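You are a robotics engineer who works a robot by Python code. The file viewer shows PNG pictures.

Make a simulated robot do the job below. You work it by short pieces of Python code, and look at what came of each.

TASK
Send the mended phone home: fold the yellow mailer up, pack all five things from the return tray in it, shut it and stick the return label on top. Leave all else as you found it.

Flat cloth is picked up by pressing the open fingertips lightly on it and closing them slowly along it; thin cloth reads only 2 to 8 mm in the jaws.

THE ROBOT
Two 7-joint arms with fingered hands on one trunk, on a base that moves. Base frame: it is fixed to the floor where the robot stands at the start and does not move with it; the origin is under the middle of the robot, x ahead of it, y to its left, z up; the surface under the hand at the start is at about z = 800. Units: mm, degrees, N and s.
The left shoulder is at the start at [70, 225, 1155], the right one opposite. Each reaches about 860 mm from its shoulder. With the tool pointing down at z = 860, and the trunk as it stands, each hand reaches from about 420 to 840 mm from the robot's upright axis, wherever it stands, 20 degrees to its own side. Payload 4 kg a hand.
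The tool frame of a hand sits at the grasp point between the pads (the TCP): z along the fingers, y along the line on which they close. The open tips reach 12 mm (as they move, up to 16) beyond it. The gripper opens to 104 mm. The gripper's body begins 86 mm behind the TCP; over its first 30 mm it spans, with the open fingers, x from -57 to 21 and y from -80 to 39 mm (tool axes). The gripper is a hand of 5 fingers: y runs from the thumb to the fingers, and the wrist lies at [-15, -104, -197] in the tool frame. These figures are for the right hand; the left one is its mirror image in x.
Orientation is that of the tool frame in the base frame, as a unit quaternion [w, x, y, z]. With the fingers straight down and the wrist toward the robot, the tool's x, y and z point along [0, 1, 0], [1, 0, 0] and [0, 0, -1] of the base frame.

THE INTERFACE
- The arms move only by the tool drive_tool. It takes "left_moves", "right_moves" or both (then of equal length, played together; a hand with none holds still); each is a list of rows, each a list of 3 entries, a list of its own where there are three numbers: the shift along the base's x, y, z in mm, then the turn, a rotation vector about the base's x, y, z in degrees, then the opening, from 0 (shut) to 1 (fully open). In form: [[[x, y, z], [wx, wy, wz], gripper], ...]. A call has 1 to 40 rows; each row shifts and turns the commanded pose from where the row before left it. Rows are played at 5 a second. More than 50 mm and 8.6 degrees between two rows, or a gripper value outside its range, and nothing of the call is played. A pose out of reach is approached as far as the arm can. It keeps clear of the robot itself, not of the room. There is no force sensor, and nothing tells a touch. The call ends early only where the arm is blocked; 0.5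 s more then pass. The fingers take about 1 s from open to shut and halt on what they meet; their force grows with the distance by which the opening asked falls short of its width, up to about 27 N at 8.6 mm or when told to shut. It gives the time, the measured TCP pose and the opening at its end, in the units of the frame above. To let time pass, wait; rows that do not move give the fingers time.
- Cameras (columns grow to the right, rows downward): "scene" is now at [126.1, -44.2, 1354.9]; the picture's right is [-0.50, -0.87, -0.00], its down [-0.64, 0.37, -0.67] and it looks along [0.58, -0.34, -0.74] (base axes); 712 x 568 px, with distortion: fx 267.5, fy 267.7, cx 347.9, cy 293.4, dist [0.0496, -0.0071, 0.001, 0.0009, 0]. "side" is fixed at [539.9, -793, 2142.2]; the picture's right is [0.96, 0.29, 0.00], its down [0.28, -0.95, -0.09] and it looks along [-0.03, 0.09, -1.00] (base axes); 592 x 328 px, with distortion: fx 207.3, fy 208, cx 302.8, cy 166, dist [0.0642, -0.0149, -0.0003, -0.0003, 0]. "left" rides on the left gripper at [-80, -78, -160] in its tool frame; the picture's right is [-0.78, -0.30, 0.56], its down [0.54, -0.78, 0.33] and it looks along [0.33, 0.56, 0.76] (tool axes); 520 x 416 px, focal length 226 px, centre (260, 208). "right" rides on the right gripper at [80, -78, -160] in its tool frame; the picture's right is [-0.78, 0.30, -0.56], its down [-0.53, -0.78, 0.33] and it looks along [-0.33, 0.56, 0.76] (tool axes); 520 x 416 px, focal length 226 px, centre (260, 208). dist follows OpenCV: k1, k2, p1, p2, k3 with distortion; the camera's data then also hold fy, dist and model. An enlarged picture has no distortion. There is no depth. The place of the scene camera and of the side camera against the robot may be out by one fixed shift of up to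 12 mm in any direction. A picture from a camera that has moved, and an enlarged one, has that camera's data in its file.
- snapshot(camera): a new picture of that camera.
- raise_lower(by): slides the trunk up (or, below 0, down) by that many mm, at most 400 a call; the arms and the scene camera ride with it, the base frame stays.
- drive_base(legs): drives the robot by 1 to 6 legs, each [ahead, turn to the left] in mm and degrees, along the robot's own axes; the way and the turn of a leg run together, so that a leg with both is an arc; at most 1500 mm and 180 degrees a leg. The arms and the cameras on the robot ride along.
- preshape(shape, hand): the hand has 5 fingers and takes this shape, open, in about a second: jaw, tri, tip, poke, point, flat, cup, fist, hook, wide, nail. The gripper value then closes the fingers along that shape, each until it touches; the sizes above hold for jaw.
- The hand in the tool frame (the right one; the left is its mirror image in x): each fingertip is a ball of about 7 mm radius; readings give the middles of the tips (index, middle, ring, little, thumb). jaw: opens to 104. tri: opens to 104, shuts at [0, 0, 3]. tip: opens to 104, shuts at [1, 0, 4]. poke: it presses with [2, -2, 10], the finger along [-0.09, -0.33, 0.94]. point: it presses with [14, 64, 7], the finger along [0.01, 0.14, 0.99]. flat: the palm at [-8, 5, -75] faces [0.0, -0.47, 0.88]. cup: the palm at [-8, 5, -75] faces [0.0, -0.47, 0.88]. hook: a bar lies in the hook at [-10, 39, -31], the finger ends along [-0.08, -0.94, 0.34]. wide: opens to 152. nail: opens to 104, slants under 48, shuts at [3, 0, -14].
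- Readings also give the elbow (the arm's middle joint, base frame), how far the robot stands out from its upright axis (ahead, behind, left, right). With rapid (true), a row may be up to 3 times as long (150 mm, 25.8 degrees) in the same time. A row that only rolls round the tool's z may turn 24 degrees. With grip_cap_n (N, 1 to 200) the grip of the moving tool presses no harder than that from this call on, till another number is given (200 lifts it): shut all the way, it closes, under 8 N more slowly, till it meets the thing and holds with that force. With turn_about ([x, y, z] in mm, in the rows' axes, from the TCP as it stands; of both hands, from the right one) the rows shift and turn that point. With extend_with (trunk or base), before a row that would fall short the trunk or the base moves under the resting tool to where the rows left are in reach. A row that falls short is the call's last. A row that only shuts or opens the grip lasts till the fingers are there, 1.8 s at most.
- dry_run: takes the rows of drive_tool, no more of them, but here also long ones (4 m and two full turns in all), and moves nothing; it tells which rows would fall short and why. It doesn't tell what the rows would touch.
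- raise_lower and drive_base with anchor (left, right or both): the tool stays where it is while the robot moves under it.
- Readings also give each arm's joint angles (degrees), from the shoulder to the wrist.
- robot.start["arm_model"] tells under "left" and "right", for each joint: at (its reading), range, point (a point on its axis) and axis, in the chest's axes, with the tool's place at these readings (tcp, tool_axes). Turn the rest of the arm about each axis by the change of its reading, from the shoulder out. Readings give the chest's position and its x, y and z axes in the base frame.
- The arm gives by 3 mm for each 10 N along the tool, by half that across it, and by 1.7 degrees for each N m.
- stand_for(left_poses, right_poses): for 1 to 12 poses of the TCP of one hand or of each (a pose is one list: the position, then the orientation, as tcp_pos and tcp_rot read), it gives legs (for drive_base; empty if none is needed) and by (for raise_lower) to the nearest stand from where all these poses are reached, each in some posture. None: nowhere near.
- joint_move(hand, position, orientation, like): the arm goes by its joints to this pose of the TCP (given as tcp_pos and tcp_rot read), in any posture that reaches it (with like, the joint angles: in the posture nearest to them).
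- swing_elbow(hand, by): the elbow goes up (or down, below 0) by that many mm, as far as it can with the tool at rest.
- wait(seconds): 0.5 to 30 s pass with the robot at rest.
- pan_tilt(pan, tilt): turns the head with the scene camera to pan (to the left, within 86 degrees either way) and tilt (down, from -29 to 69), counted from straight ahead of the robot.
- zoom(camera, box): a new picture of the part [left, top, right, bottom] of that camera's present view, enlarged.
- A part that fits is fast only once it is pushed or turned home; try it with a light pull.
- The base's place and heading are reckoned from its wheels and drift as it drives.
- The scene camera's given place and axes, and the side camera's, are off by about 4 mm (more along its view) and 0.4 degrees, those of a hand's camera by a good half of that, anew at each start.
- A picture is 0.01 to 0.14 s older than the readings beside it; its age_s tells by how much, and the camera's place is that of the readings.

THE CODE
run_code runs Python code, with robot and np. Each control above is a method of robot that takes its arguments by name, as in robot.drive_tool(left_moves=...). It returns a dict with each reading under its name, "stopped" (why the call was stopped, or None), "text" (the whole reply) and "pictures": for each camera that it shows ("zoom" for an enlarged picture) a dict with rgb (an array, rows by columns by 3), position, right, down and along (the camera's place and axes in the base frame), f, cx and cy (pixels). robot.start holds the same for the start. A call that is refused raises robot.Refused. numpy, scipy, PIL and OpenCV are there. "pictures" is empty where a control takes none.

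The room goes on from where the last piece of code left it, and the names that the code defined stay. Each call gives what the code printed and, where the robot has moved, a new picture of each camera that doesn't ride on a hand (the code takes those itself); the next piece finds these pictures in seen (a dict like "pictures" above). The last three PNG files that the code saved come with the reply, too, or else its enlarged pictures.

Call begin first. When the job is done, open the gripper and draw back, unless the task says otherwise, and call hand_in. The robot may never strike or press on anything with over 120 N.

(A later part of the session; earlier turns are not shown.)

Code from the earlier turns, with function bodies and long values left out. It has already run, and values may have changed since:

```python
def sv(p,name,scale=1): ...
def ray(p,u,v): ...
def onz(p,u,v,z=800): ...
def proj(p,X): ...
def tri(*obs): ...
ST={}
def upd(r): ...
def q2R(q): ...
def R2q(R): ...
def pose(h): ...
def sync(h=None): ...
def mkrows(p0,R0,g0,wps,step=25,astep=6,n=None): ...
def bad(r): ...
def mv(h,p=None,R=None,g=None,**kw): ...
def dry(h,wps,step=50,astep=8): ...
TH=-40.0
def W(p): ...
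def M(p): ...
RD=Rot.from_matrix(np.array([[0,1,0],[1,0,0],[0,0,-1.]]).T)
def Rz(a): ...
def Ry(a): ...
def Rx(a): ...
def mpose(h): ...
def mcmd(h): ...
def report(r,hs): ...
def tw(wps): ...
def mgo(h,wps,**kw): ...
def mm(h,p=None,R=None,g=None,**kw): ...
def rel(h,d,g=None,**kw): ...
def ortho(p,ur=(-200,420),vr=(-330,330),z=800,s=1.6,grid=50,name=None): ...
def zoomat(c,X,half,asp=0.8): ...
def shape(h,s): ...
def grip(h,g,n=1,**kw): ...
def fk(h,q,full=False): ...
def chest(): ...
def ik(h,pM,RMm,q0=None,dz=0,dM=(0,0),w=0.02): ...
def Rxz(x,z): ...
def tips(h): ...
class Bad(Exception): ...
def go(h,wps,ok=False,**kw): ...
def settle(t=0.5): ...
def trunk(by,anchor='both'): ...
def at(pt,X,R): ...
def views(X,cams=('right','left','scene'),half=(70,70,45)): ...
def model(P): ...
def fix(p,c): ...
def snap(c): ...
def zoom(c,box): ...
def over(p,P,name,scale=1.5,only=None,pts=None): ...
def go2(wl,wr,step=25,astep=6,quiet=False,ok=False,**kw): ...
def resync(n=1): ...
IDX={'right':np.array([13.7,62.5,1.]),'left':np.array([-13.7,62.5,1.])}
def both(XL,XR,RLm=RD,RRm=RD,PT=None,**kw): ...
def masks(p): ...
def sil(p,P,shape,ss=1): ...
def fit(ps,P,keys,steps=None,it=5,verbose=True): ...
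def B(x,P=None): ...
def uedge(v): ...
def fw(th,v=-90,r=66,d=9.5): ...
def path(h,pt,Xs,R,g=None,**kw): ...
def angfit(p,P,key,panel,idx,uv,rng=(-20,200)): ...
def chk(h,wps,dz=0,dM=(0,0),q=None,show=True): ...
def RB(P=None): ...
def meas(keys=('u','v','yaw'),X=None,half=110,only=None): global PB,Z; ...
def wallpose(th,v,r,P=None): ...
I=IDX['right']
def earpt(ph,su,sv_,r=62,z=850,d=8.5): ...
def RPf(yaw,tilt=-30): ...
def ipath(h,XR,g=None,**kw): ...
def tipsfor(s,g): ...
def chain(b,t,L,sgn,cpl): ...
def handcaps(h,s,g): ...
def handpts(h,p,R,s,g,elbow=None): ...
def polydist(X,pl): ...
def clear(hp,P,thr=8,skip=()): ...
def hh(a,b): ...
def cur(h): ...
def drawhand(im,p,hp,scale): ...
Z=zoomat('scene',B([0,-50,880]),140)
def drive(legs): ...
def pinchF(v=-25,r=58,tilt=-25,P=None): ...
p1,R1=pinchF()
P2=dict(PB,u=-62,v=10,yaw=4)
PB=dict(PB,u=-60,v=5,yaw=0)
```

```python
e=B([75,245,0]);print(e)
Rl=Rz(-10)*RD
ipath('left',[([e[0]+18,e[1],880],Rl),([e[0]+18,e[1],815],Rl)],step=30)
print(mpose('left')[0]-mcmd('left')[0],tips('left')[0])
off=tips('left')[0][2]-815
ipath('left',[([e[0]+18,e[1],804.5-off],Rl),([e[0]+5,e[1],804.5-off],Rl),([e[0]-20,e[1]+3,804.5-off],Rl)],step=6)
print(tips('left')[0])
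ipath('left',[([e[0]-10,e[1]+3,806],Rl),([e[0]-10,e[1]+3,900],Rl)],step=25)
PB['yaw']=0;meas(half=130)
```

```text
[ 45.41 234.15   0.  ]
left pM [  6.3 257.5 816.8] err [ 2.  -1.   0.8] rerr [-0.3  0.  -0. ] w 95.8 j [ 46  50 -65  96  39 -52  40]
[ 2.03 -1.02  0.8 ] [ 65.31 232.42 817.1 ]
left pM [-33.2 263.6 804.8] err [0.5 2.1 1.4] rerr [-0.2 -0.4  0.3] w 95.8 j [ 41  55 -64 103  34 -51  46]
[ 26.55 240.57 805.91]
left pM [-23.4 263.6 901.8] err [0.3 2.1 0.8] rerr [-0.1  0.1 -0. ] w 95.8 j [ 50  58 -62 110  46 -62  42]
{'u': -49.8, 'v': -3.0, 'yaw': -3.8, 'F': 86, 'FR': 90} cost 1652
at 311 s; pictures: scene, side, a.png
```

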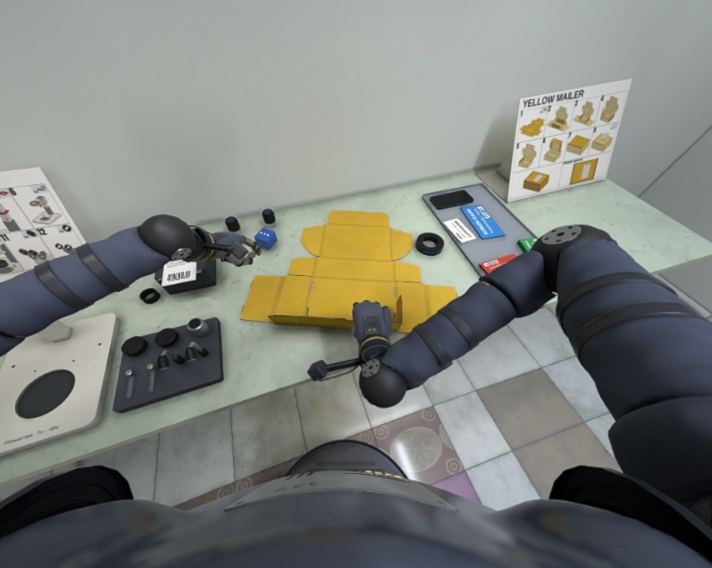

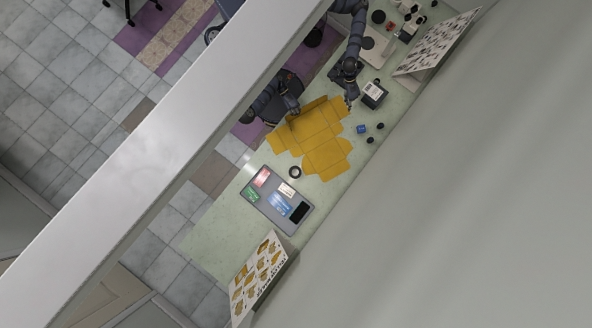

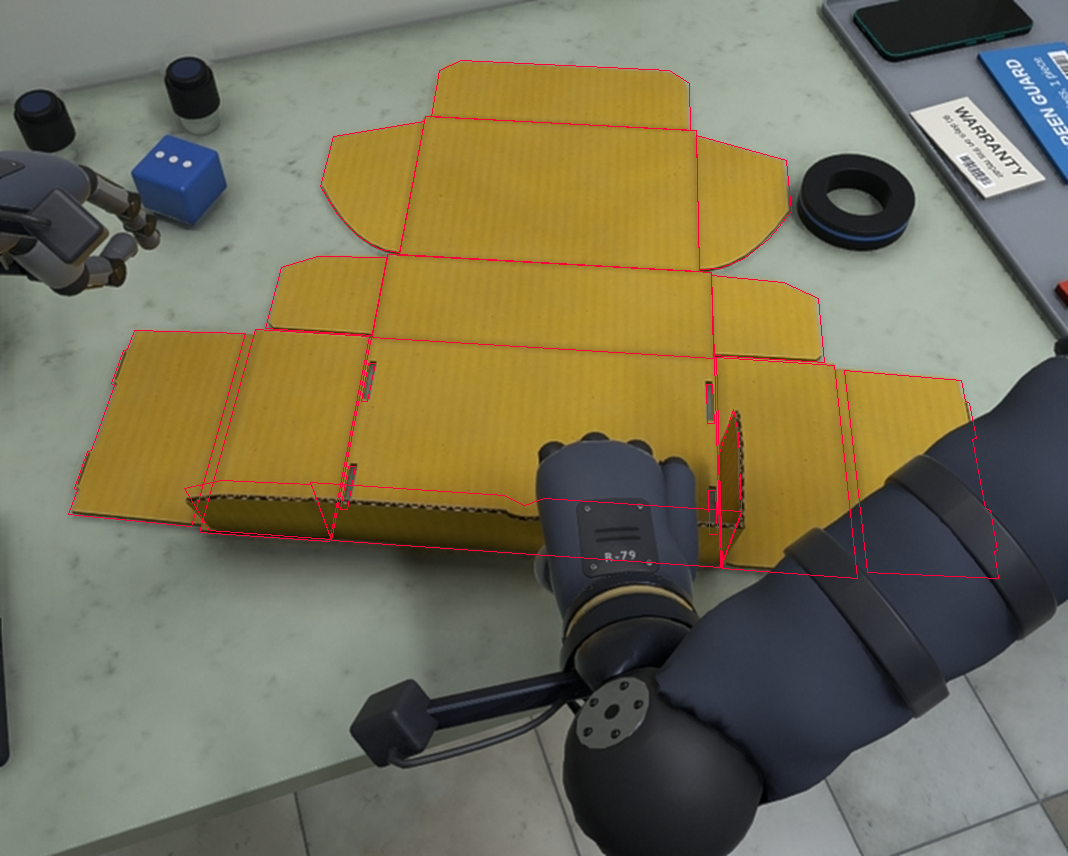

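```python
grip('right',0.3,2)
meas(half=130)
mm('right',*pinchF(tilt=-15,r=56),step=10,astep=4)
grip('right',0.0,2,grip_cap_n=15)
seq=[(earpt(a,-1,1),RPf(-10-0.55*max(a,0))) for a in (-20,0,15,30,45,60,75,90,102,114)]
q=None
for X,R in seq[::3]:
    p=at(IDX['left'],X,R); q,e,pts=ik('left',p,R,q); hp=handpts('left',p,R,'point',1,pts[0]); print(q,e,hh(hp,cur('right')))
```

```text
{'u': -49.8, 'v': -3.8, 'yaw': -3.8, 'F': 86, 'FR': 90} cost 1794
right pM [-133.   -23.5  856.6] err [ 1.4 -0.2 -0.3] rerr [ 0.1  0.1 -0.3] w 30.6 j [  76   19 -118  123   15  -98  122]
[ 12.  66. -76. 130. -50. -54. 101.] 0.0 (113, 'cam', 'cam')
[ 22.  70. -72. 119. -51. -24. 107.] 0.0 (129, 'cam', 'cam')
[ 26.  60. -59. 100. -44.  17.  93.] 0.0 (155, 'index', 'indexM')
[ 38.  49. -62.  83. -46.  44.  89.] 0.0 (117, 'index', 'indexM')
at 316 s; pictures: scene, side, a.png
```

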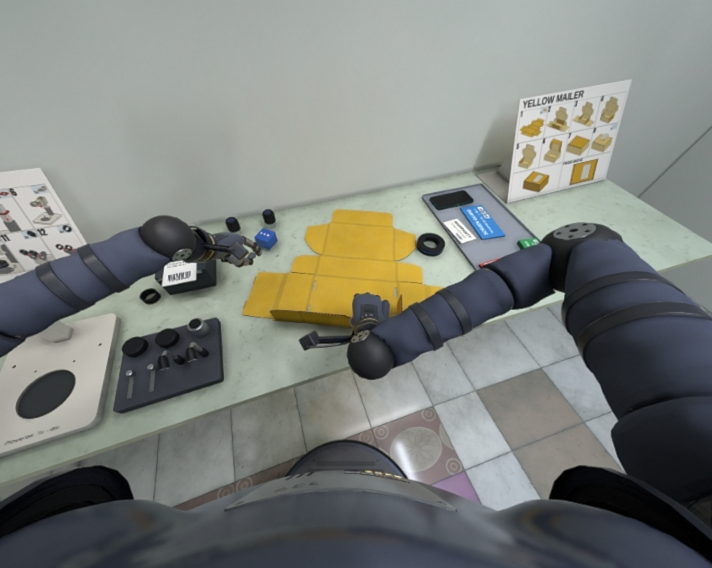

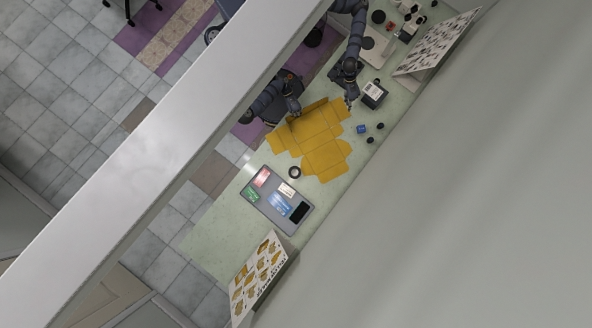

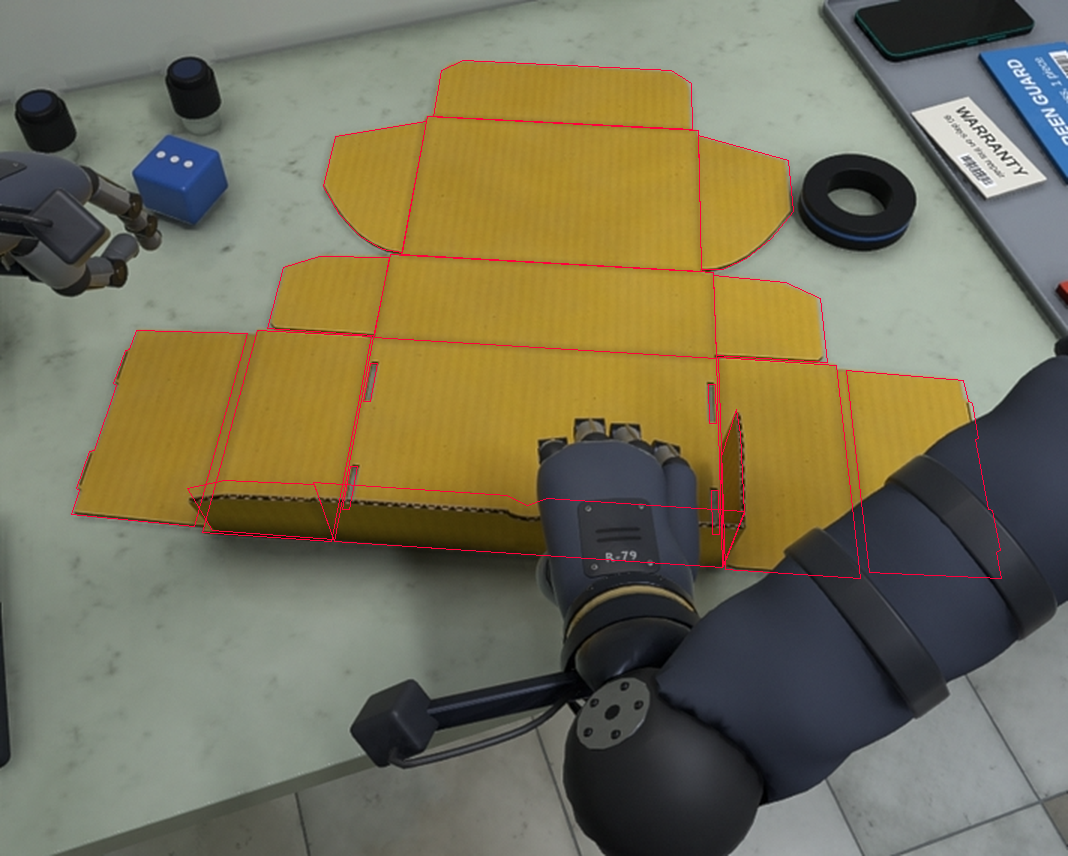

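```python
grip('right',0.3,2)
p,R=mcmd('right')
mgo('right',[(p+[-10,0,70],R,None),([-150,-230,960],Rz(40)*RD,None)],step=30,astep=8)
shape('right','point');shape('left','jaw')
def hold(h,u,v,z=808,yaw=88,g=1.0,roll=0,first=True):
    s=-1 if h=='left' else 1
    R=RB()*Ry(roll)*Rz(s*yaw)*RD
    up=R.apply([0,0,-1.])
    X=B([u,v,815])
    if first: mgo(h,[(X+up*120,R,g)],step=30,astep=8)
    mgo(h,[(X+up*12,R,g)],step=25,astep=8,quiet=True)
    upd(robot.wait(seconds=0.5)); sync(h)
    mm(h,B([u,v,z]),R,step=10); print(tips(h)[[0,1,4]].round(1).tolist())
meas(half=130)
hold('left',22,15)
def RPf(yaw,tilt=-30): return RB()*Rz(yaw)*Ry(tilt)*RD
seq=[(earpt(a,-1,-1,r=58,z=858,d=-8.5),RPf(max(0.6*a,0),3)) for a in (100,85,70,55,40,25,10,-5,-18)]
for (X,R),a in zip(seq[::2],(90,70,40,10,-18)):
    hp=handpts('right',at(I,X,R),R,'point',1); print(hh(hp,cur('left')),clear(hp,dict(PB,F=80,FR=a),5))
```

```text
right pM [-151.2 -229.2  959. ] err [-1.2  0.8 -1. ] rerr [0.  0.3 0. ] w 28.1 j [ 109   80 -123  132   71  -42   19]
{'u': -44.5, 'v': -6.5, 'yaw': -5.8, 'F': 86, 'FR': 90} cost 2108
left pM [-20.8   7.5 934.3] err [ 0.3  1.3 -0.7] rerr [-0.1  0.2 -0.2] w 95.8 j [ 67  21 -68  78  92 -71 -46]
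left pM [-19.9   4.9 811.8] err [ 1.2 -1.3  3.8] rerr [-1.  0.  0.] w 94.7 j [ 57  17 -70  66  90 -62 -59]
[[-29.9, -52.7, 809.5], [-13.3, -53.4, 809.1], [-15.7, 63.8, 809.0]]
(62, 'index', 'middleP') [(-3, 'FR', 'thumb'), (3, 'FR', 'indexM')]
(83, 'index', 'middleP') [(-2, 'FR', 'indexM'), (0, 'FR', 'index'), (2, 'FR', 'thumb')]
(113, 'index', 'middleP') [(2, 'FR', 'thumb'), (4, 'FR', 'indexM')]
(141, 'index', 'middleP') []
(161, 'index', 'indexM') []
at 330 s; pictures: scene, side, a.png
```

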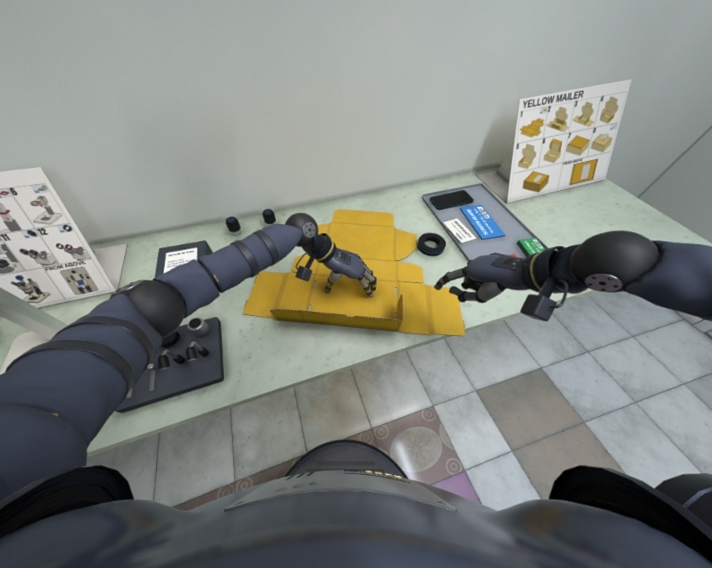

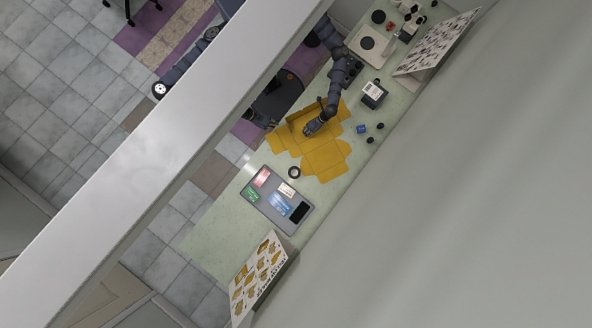

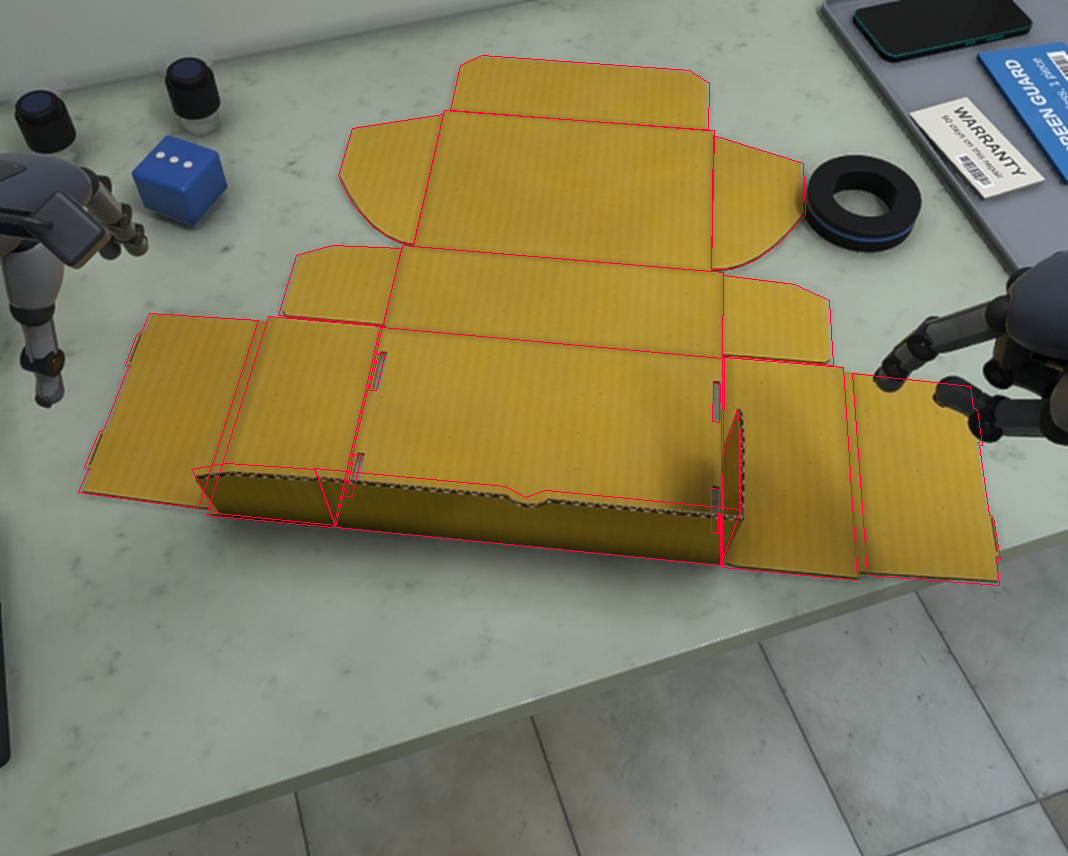

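```python
PB['F']=83
def earin(a): return (earpt(a,-1,-1,r=54,z=862,d=-8.5),RPf(max(0.6*a,0),6))
X,R=earin(105)
ipath('right',[(X+[0,0,60],R),(X,R)],step=25,astep=8)
ipath('right',[earin(a) for a in (95,85,75,65)],step=12)
PB['FR']=65
Z1=zoomat('scene',B([-40,-100,850]),50); over(Z1,PB,'a.png')
ipath('right',[earin(a) for a in (80,95,105)],step=12)
upd(robot.wait(seconds=1))
Z=zoomat('scene',B([-40,-100,850]),50); over(Z,dict(PB,FR=85),'b.png')
```

```text
right pM [-106.4 -159.6  869.5] err [-1.  -1.3 -0. ] rerr [-0.2 -0.  -0.2] w 95.9 j [  96   53 -123  114   76  -32    8]
right pM [-127.8 -182.4  870.9] err [ 1.3 -0.9  1.4] rerr [-0.2 -0.1 -0.2] w 95.9 j [  89   61 -117  124   48  -44   48]
right pM [-105.3 -157.5  870.6] err [0.2 0.7 1.1] rerr [ 0.1 -0.1 -0. ] w 95.9 j [  97   53 -124  114   77  -31    8]
at 339 s; pictures: scene, side, a.png, b.png
```

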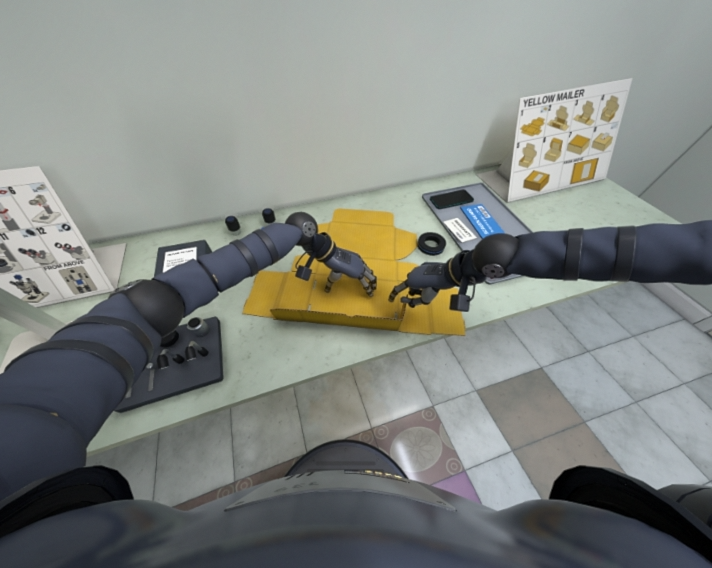

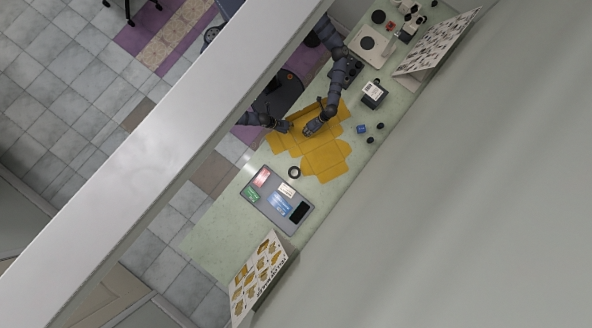

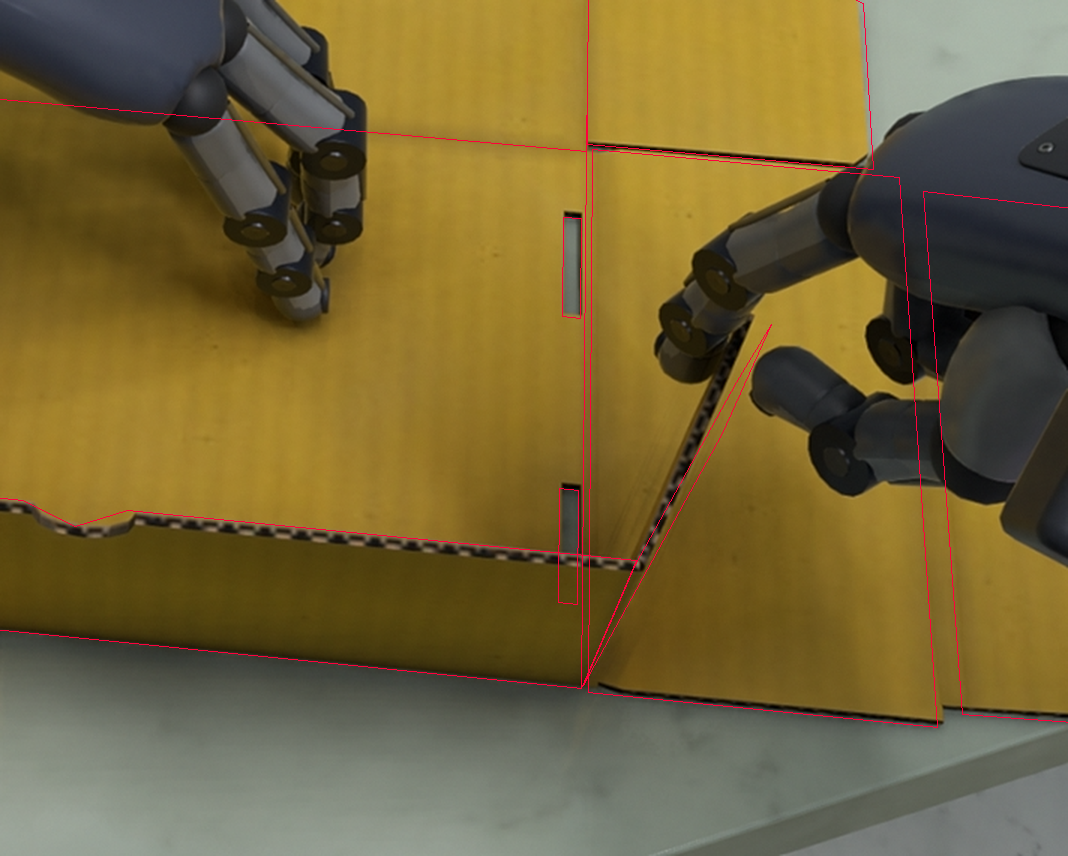

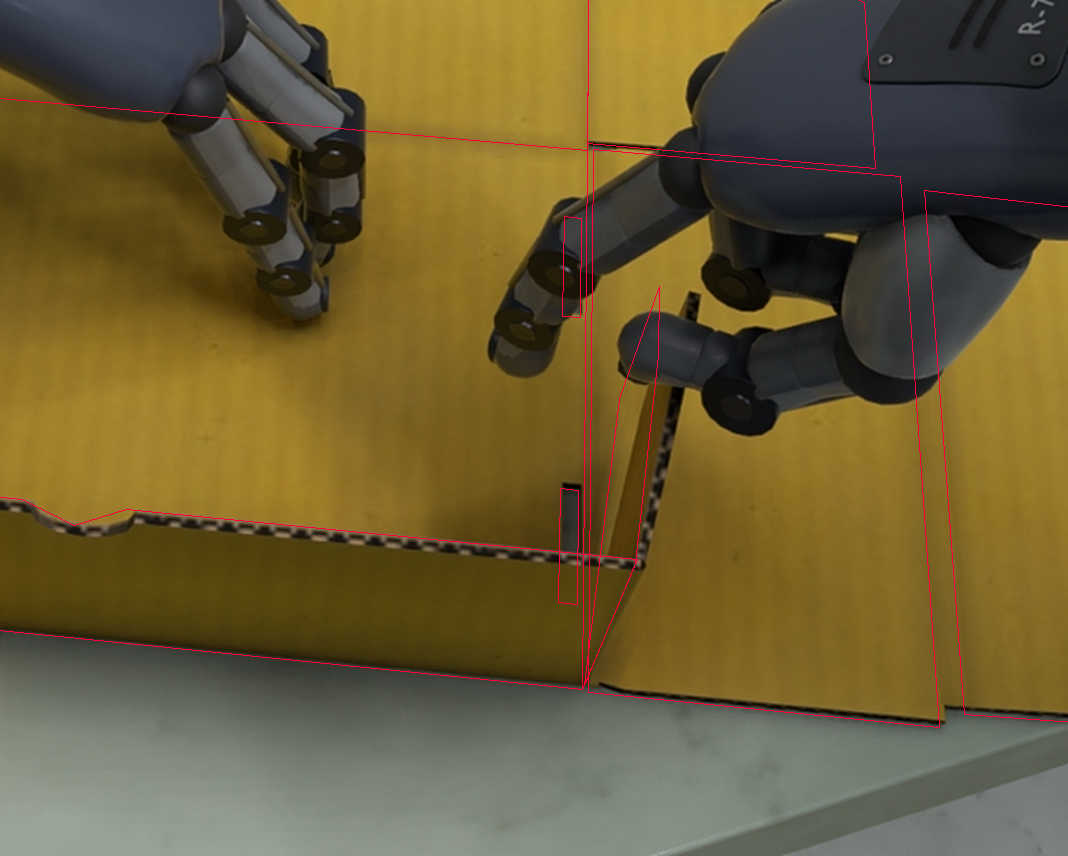

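```python
ipath('right',[earin(a) for a in (80,65,50,35,20,5,-10,-20)],step=15)
upd(robot.wait(seconds=4))
Z1=zoomat('scene',B([-60,-100,850]),70); over(Z1,dict(PB,FR=-20),'a.png')
X,R=earin(20)
ipath('right',[earin(0),(X,R),(X+[0,0,50],R),(B([-140,-60,910]),RPf(10))],step=20)
Z=zoomat('scene',B([-60,-100,850]),90); over(Z,dict(PB,FR=0),'b.png')
```

```text
right pM [-213.4 -174.8  869.6] err [0.9 0.6 0.1] rerr [0.  0.1 0.2] w 95.9 j [  77   57 -113  142   27  -82  103]
right pM [-183.  -168.4  914.3] err [ 60.4 -98.7  34.7] rerr [-3.  30.5  1.9] w 95.9 j [  84   60 -112  144   28  -74   91]
STOP None ['right hand out of reach, approached as far as the arm can: row 8 (row 8: joint 4 at its end (1 is at the shoulder); short by 14.0 mm and 3.0 degrees)']
Traceback (most recent call last):
  File "code50", line 6, in <module>
    ipath('right',[earin(0),(X,R),(X+[0,0,50],R),(B([-140,-60,910]),RPf(10))],step=20)
    ~~~~~^^^^^^^^^^^^^^^^^^^^^^^^^^^^^^^^^^^^^^^^^^^^^^^^^^^^^^^^^^^^^^^^^^^^^^^^^^^^^
  File "code39", line 7, in ipath
    def ipath(h,XR,g=None,**kw): return mgo(h,[(at(IDX[h],X,R),R,g) for X,R in XR],**kw)
                                        ~~~^^^^^^^^^^^^^^^^^^^^^^^^^^^^^^^^^^^^^^^^^^^^^
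  File "code8", line 22, in mgo
    def mgo(h,wps,**kw): return go(h,tw(wps),**kw)
                                ~~^^^^^^^^^^^^^^^^
  File "code14", line 6, in go
    if bad(r) and not ok: raise Bad()
                          ^^^^^^^^^^^
Bad
at 351 s; pictures: scene, side, a.png
```

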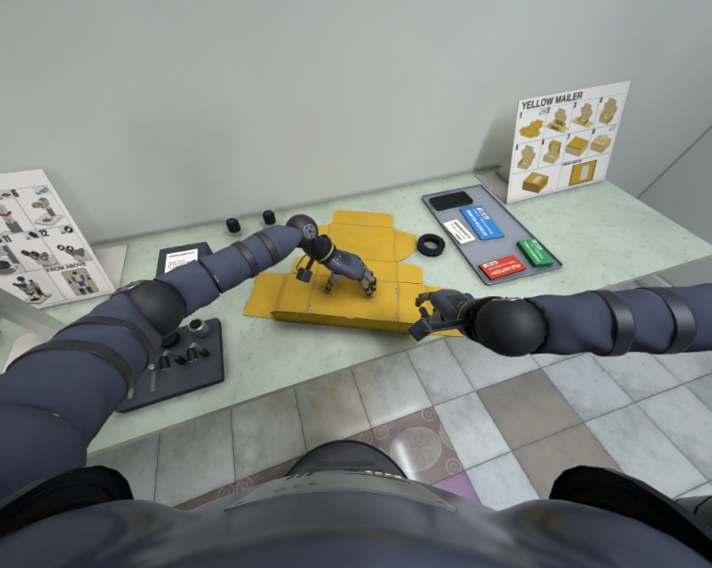

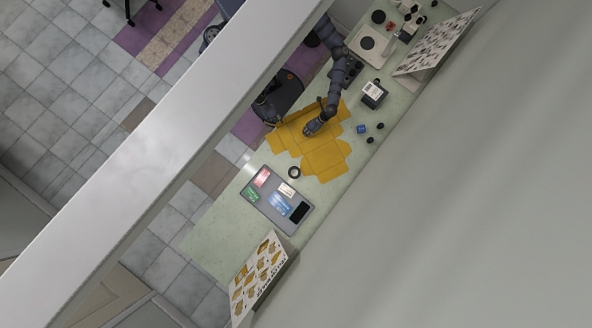

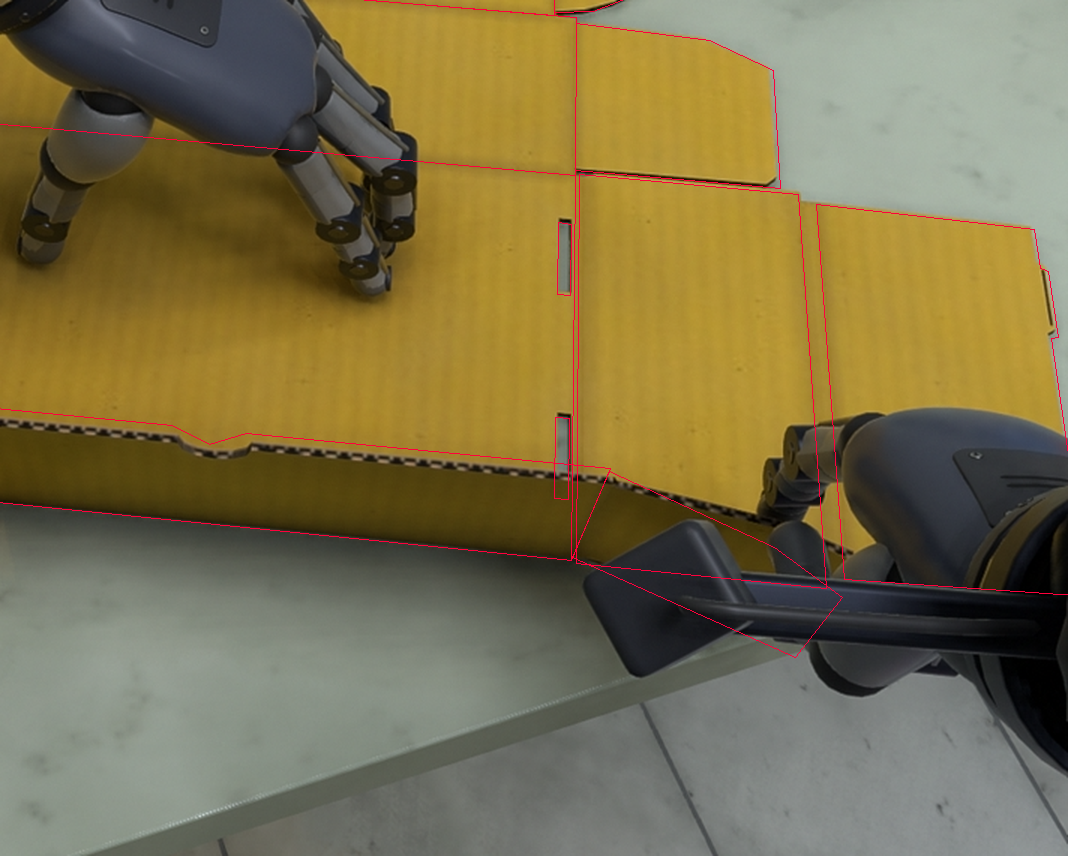

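```python
RP=RPf(15,-40)
chk('right',[(at(I,X,RP),RP) for X in (B([-130,-60,930]),B([-125,-30,860]),fw(122,-10,62,8))])
ipath('right',[(B([-90,-90,935]),RPf(15,-10)),(B([-130,-50,930]),RP),(B([-125,-20,865]),RP)],step=20)
PB['FR']=0;PB['F']=81
meas(half=100)
```

```text
right [-226.  -74.  891.] [  54   33 -129  137  -47 -110  105] 0.0 elbow [-273. -384. 1041.] wrist [-427. -122.  975.]
right [-218.  -45.  821.] [  48   27 -128  122  -46 -106  111] 0.0 elbow [-279. -350. 1008.] wrist [-419.  -93.  905.]
right [-144.  -32.  818.] [  54   27 -122  116  -38  -95  114] 0.0 elbow [-258. -349. 1032.] wrist [-346.  -80.  902.]
right pM [-182.6 -166.5  914.7] err [  34.  -131.5   89.1] rerr [-5.6 40.1 -3.1] w 95.9 j [  84   60 -112  143   28  -75   91]
STOP None ['right hand out of reach, approached as far as the arm can: row 1 (row 1: joint 4 at its end (1 is at the shoulder); short by 14.0 mm and 2.0 degrees)']
Traceback (most recent call last):
  File "code51", line 4, in <module>
    ipath('right',[(B([-90,-90,935]),RPf(15,-10)),(B([-130,-50,930]),RP),(B([-125,-20,865]),RP)],step=20)
    ~~~~~^^^^^^^^^^^^^^^^^^^^^^^^^^^^^^^^^^^^^^^^^^^^^^^^^^^^^^^^^^^^^^^^^^^^^^^^^^^^^^^^^^^^^^^^^^^^^^^^
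  File "code39", line 7, in ipath
    def ipath(h,XR,g=None,**kw): return mgo(h,[(at(IDX[h],X,R),R,g) for X,R in XR],**kw)
                                        ~~~^^^^^^^^^^^^^^^^^^^^^^^^^^^^^^^^^^^^^^^^^^^^^
  File "code8", line 22, in mgo
    def mgo(h,wps,**kw): return go(h,tw(wps),**kw)
                                ~~^^^^^^^^^^^^^^^^
  File "code14", line 6, in go
    if bad(r) and not ok: raise Bad()
                          ^^^^^^^^^^^
Bad
at 354 s; pictures: scene, side
```

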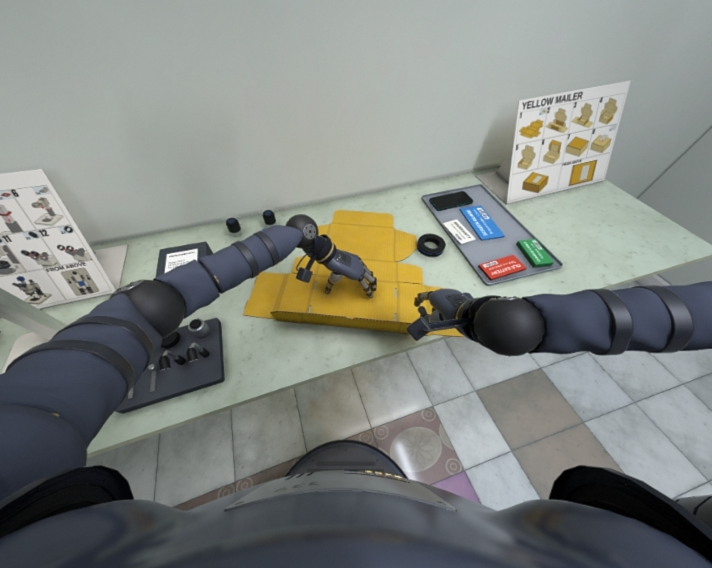

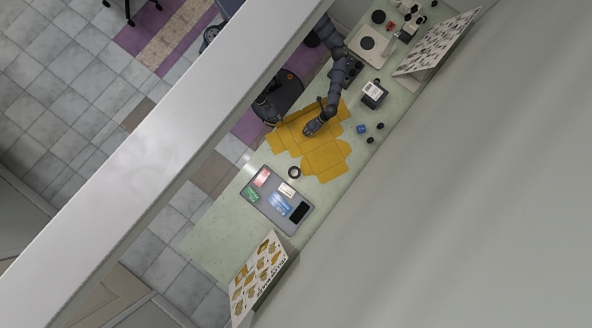

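```python
ipath('right',[(B([-20,-160,915]),RPf(15,0)),(B([-20,-160,915]),RPf(25,-35)),(B([-100,-70,925]),RP),(B([-125,-25,915]),RP),(B([-122,-20,865]),RP)],step=20)
PB['FR']=0;PB['F']=81
meas(half=100)
```

```text
right pM [-214.1  -35.5  823.7] err [-0.5 -0.2 -1.9] rerr [ 0.3 -0.1  0.1] w 95.9 j [  34   33 -111  122  -54  -94  100]
{'u': -44.5, 'v': -6.2, 'yaw': -5.6, 'F': 81, 'FR': 0} cost 3037
at 361 s; pictures: scene, side, a.png
```

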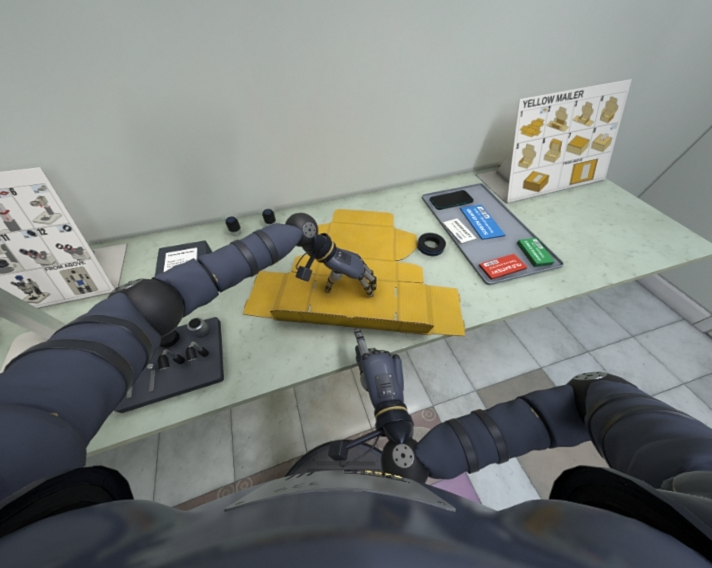

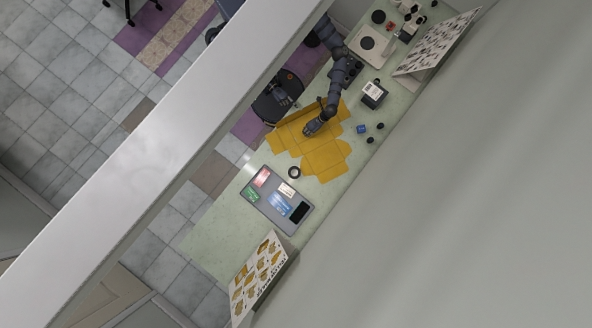

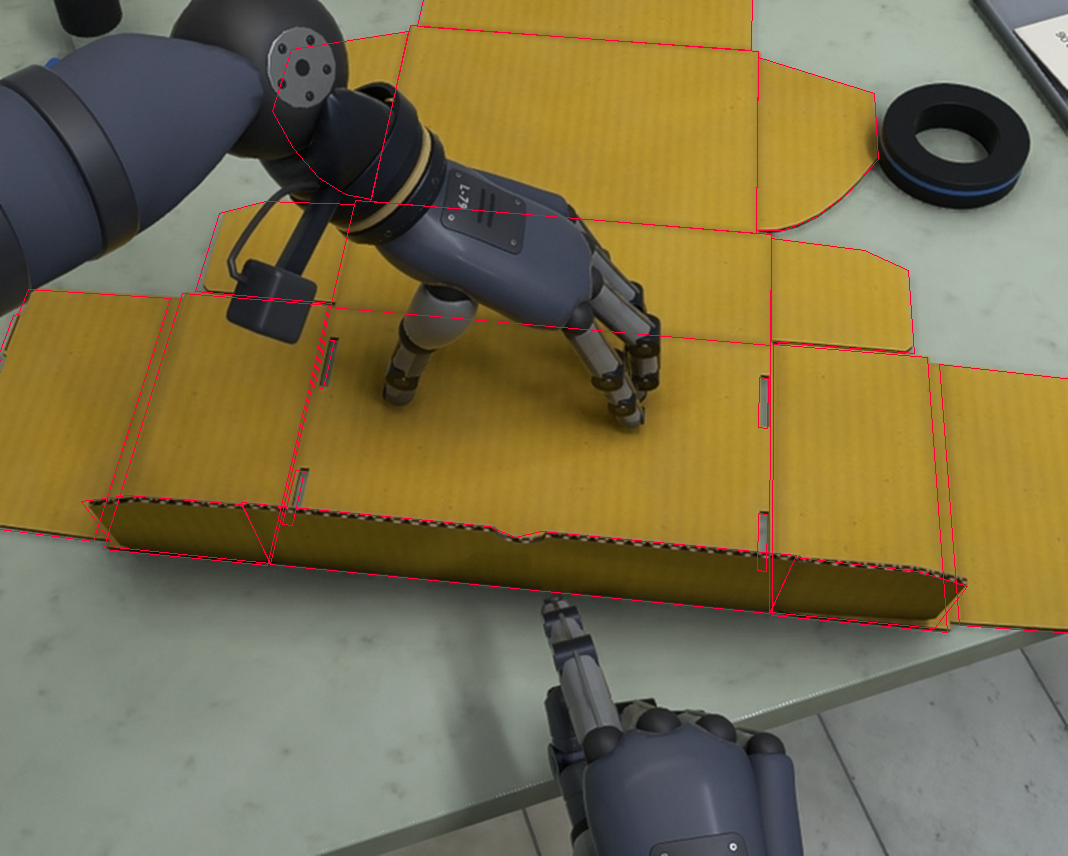

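```python
path('right',I,[fw(a,-5,58,8) for a in (70,85,100,112,122,126)],RP,step=15)
upd(robot.wait(seconds=25))
PB['F']=122; meas(half=100)
path('right',I,[fw(a,-5,58,8) for a in (115,100,85,70)],RP,step=15)
upd(robot.wait(seconds=2))
Z1=Z;Z=zoomat('scene',B([0,0,820]),100); over(Z,dict(PB,F=95),'b.png')
```

```text
right pM [-142.2  -27.4  813.3] err [-0.   0.   0.1] rerr [ 0.3 -0.3  0.3] w 0.0 j [  40   32 -106  115  -47  -86  104]
{'u': -42.5, 'v': -6.2, 'yaw': -5.6, 'F': 122, 'FR': 0} cost 2948
right pM [-194.2  -21.4  812.2] err [ 0.7  0.6 -1.2] rerr [ 0.3 -0.1 -0. ] w 96.0 j [  35   30 -109  118  -52  -92  101]
at 396 s; pictures: scene, side, a.png, b.png
```

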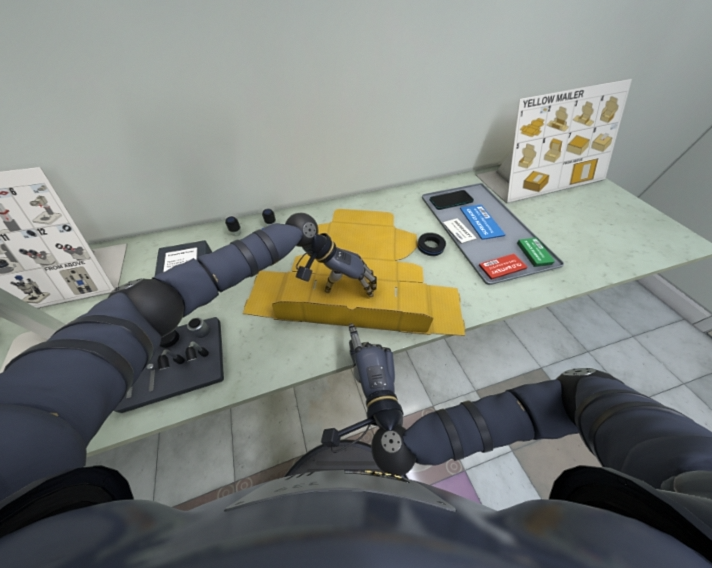

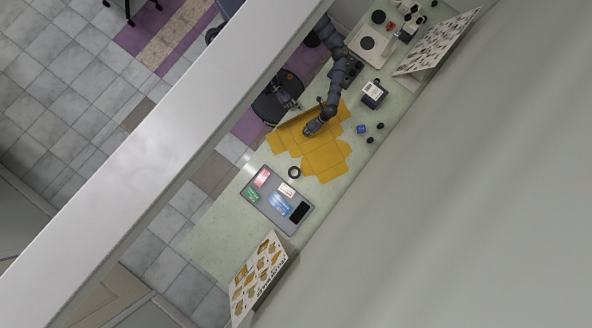

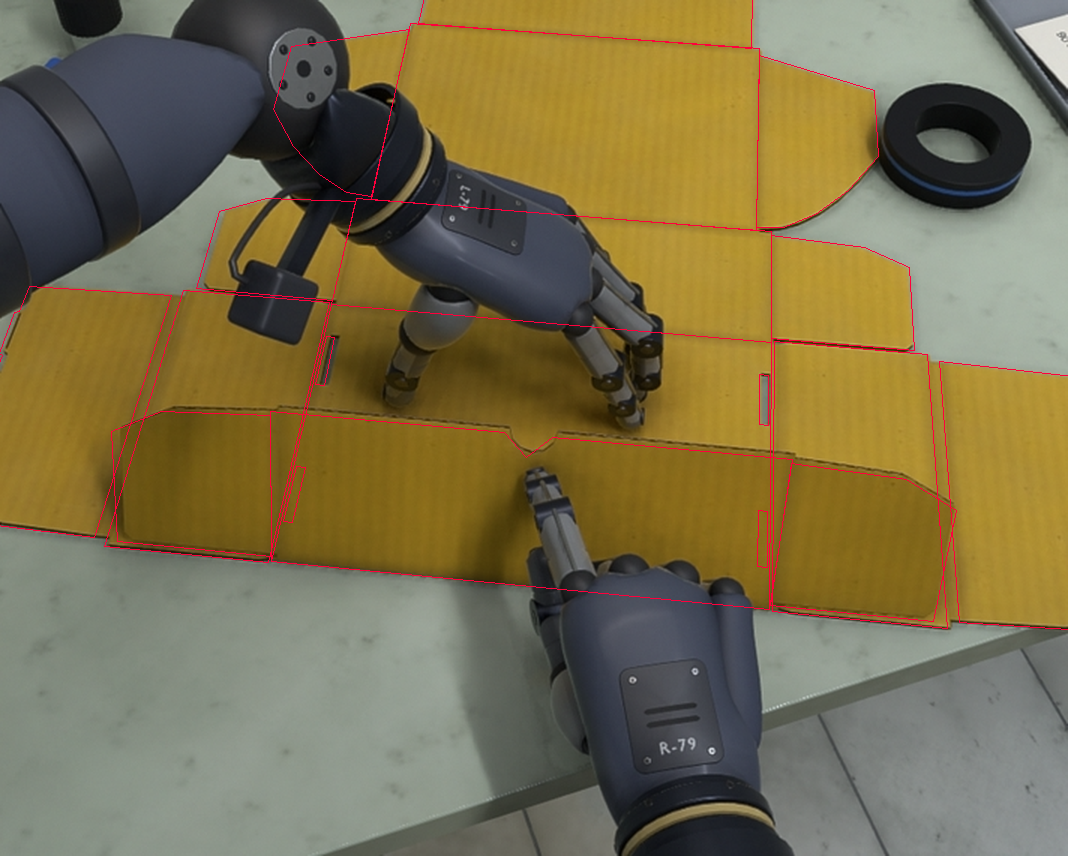

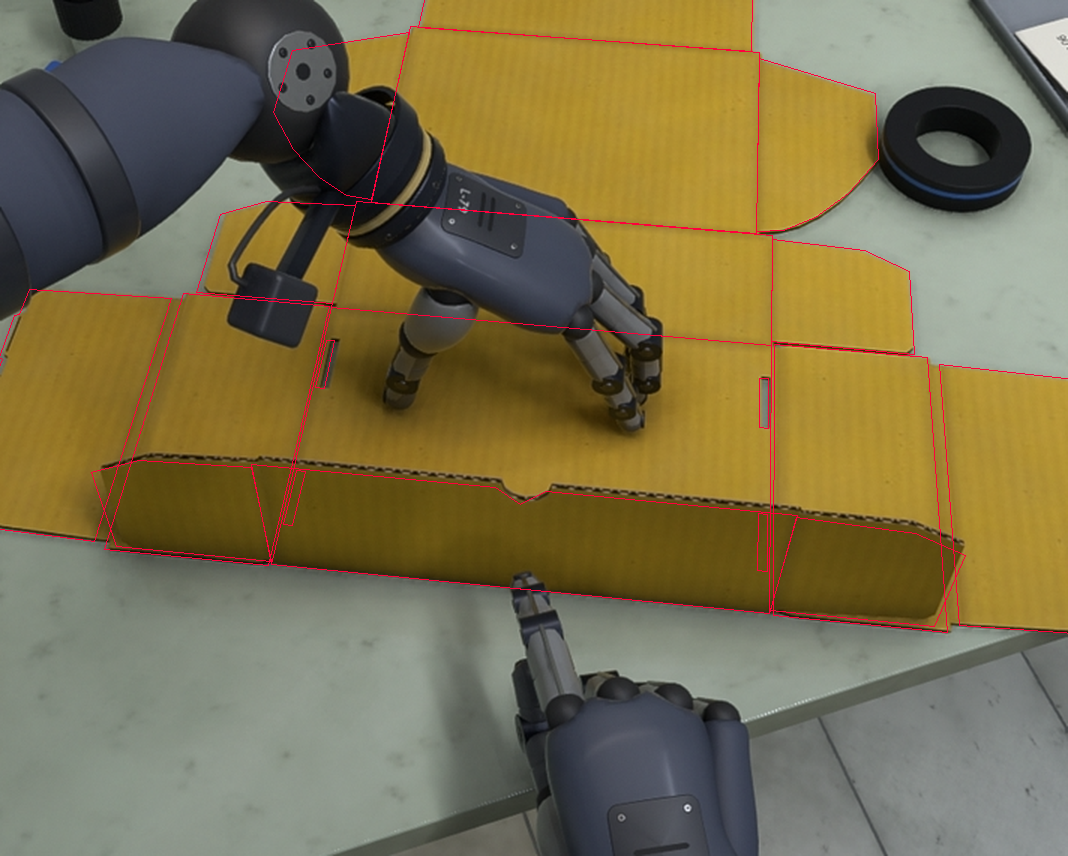

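```python
Rv=RPf(25,0)
def fwi(a,v=-85): return fw(a,v,66,-8.5)
ipath('right',[(B([-120,-60,915]),RP),(fwi(105)+[0,0,45],RPf(25,-10)),(fwi(105),Rv),(fwi(95),Rv),(fwi(83),Rv),(fwi(100),Rv),(fwi(100)+[0,0,35],RPf(25,-10))],step=18,astep=7)
PB['F']=90
Z=zoomat('scene',B([0,0,820]),100); over(Z,PB,'b.png')
seq=[(earpt(a,-1,-1),RPf(20+0.47*max(a,0))) for a in (-20,0,15,30,45,60,75,90,102,112,119)]
chk('right',[(at(I,X,R),R) for X,R in seq[::3]])
```

```text
right pM [-162.5 -119.2  888.7] err [ 1.2 -0.7 -1. ] rerr [ 0.2 -0.2 -0.1] w 96.0 j [  65   57 -101  140    9  -67   82]
right [-217. -195.  820.] [  44   68 -117  132  -55  -67  114] 0.0 elbow [-404. -516. 1109.] wrist [-396. -256.  938.]
right [-157. -214.  820.] [  54   74 -114  122  -62  -38  125] 0.0 elbow [-412. -528. 1145.] wrist [-316. -317.  938.]
right [-103. -196.  820.] [  85   62 -140  106  -99  -29  169] 0.1 elbow [-330. -500. 1184.] wrist [-214. -350.  938.]
right [ -80. -162.  820.] [  89   52 -144  103 -102  -29  169] 29.5 elbow [-282. -467. 1194.] wrist [-176. -317.  943.]
at 402 s; pictures: scene, side, b.png
```

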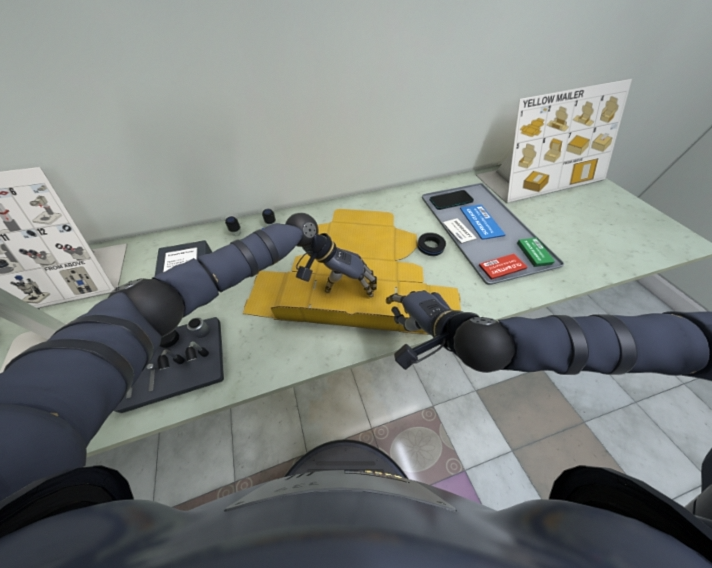

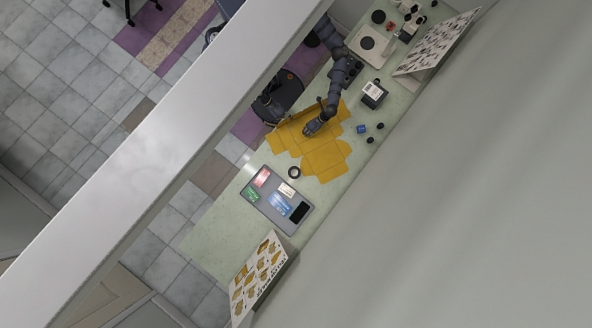

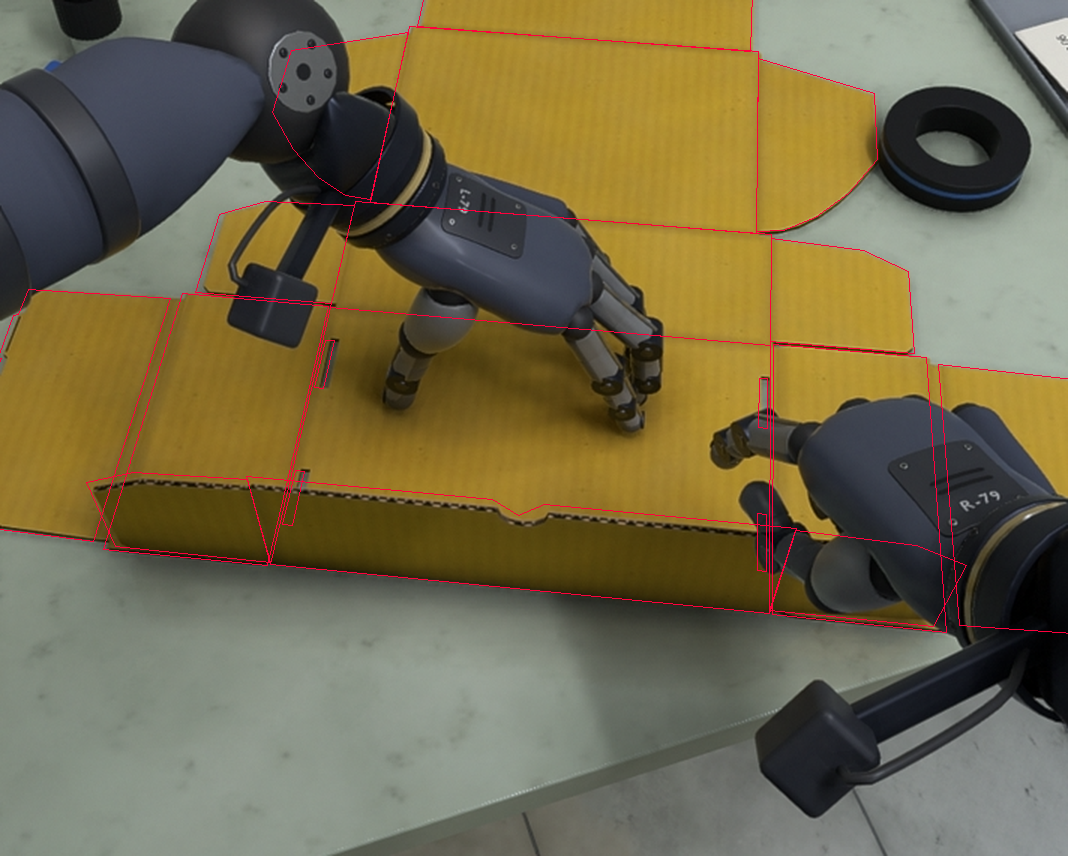

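```python
PB['F']=88
X0,R0=seq[0]
ipath('right',[(X0+[20,0,70],R0)],step=20)
def elbow(h,by):
    r=upd(robot.swing_elbow(hand=h,by=by)); sync(h); print(h,'elbow',M(ST[h+'_elbow']),np.round(ST[h+'_joint angles']))
ipath('right',[(X0+[0,0,50],R0),(X0,R0)],step=20)
elbow('right',-120)
chk('right',[(at(I,X,R),R) for X,R in seq[::2]])
```

```text
right pM [-197.3 -194.4  888.1] err [-0.3  0.4 -1.5] rerr [ 0.7 -0.3 -0.1] w 96.0 j [  44   76 -106  143  -44  -61  105]
right pM [-215.8 -193.8  818.7] err [ 1.1  1.  -0.9] rerr [ 0.6 -0.3 -0.2] w 96.0 j [  37   69 -110  131  -56  -64  114]
right elbow [-659.26 -405.54  998.4 ] [-42.  35. -10. 132. -27. -21.  50.]
right [-217. -195.  820.] [-42  36 -10 132 -27 -22  50] 0.0 elbow [-660. -408. 1000.] wrist [-396. -256.  938.]
right [-177. -211.  820.] [-33  49 -13 127 -18 -18  53] 0.0 elbow [-597. -462. 1017.] wrist [-348. -294.  938.]
right [-137. -212.  820.] [-12  64 -29 117  -9  -5  56] 0.0 elbow [-510. -507. 1058.] wrist [-282. -334.  938.]
right [-103. -196.  820.] [ 20  67 -58 106 -18   9  70] 0.0 elbow [-435. -513. 1083.] wrist [-214. -350.  938.]
right [ -84. -172.  820.] [ 35  62 -69  97 -28  23  79] 0.0 elbow [-390. -498. 1079.] wrist [-158. -346.  938.]
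right [ -78. -155.  820.] [ 41  58 -72  91 -32  32  81] 0.0 elbow [-366. -484. 1073.] wrist [-128. -338.  938.]
at 410 s; pictures: scene, side
```

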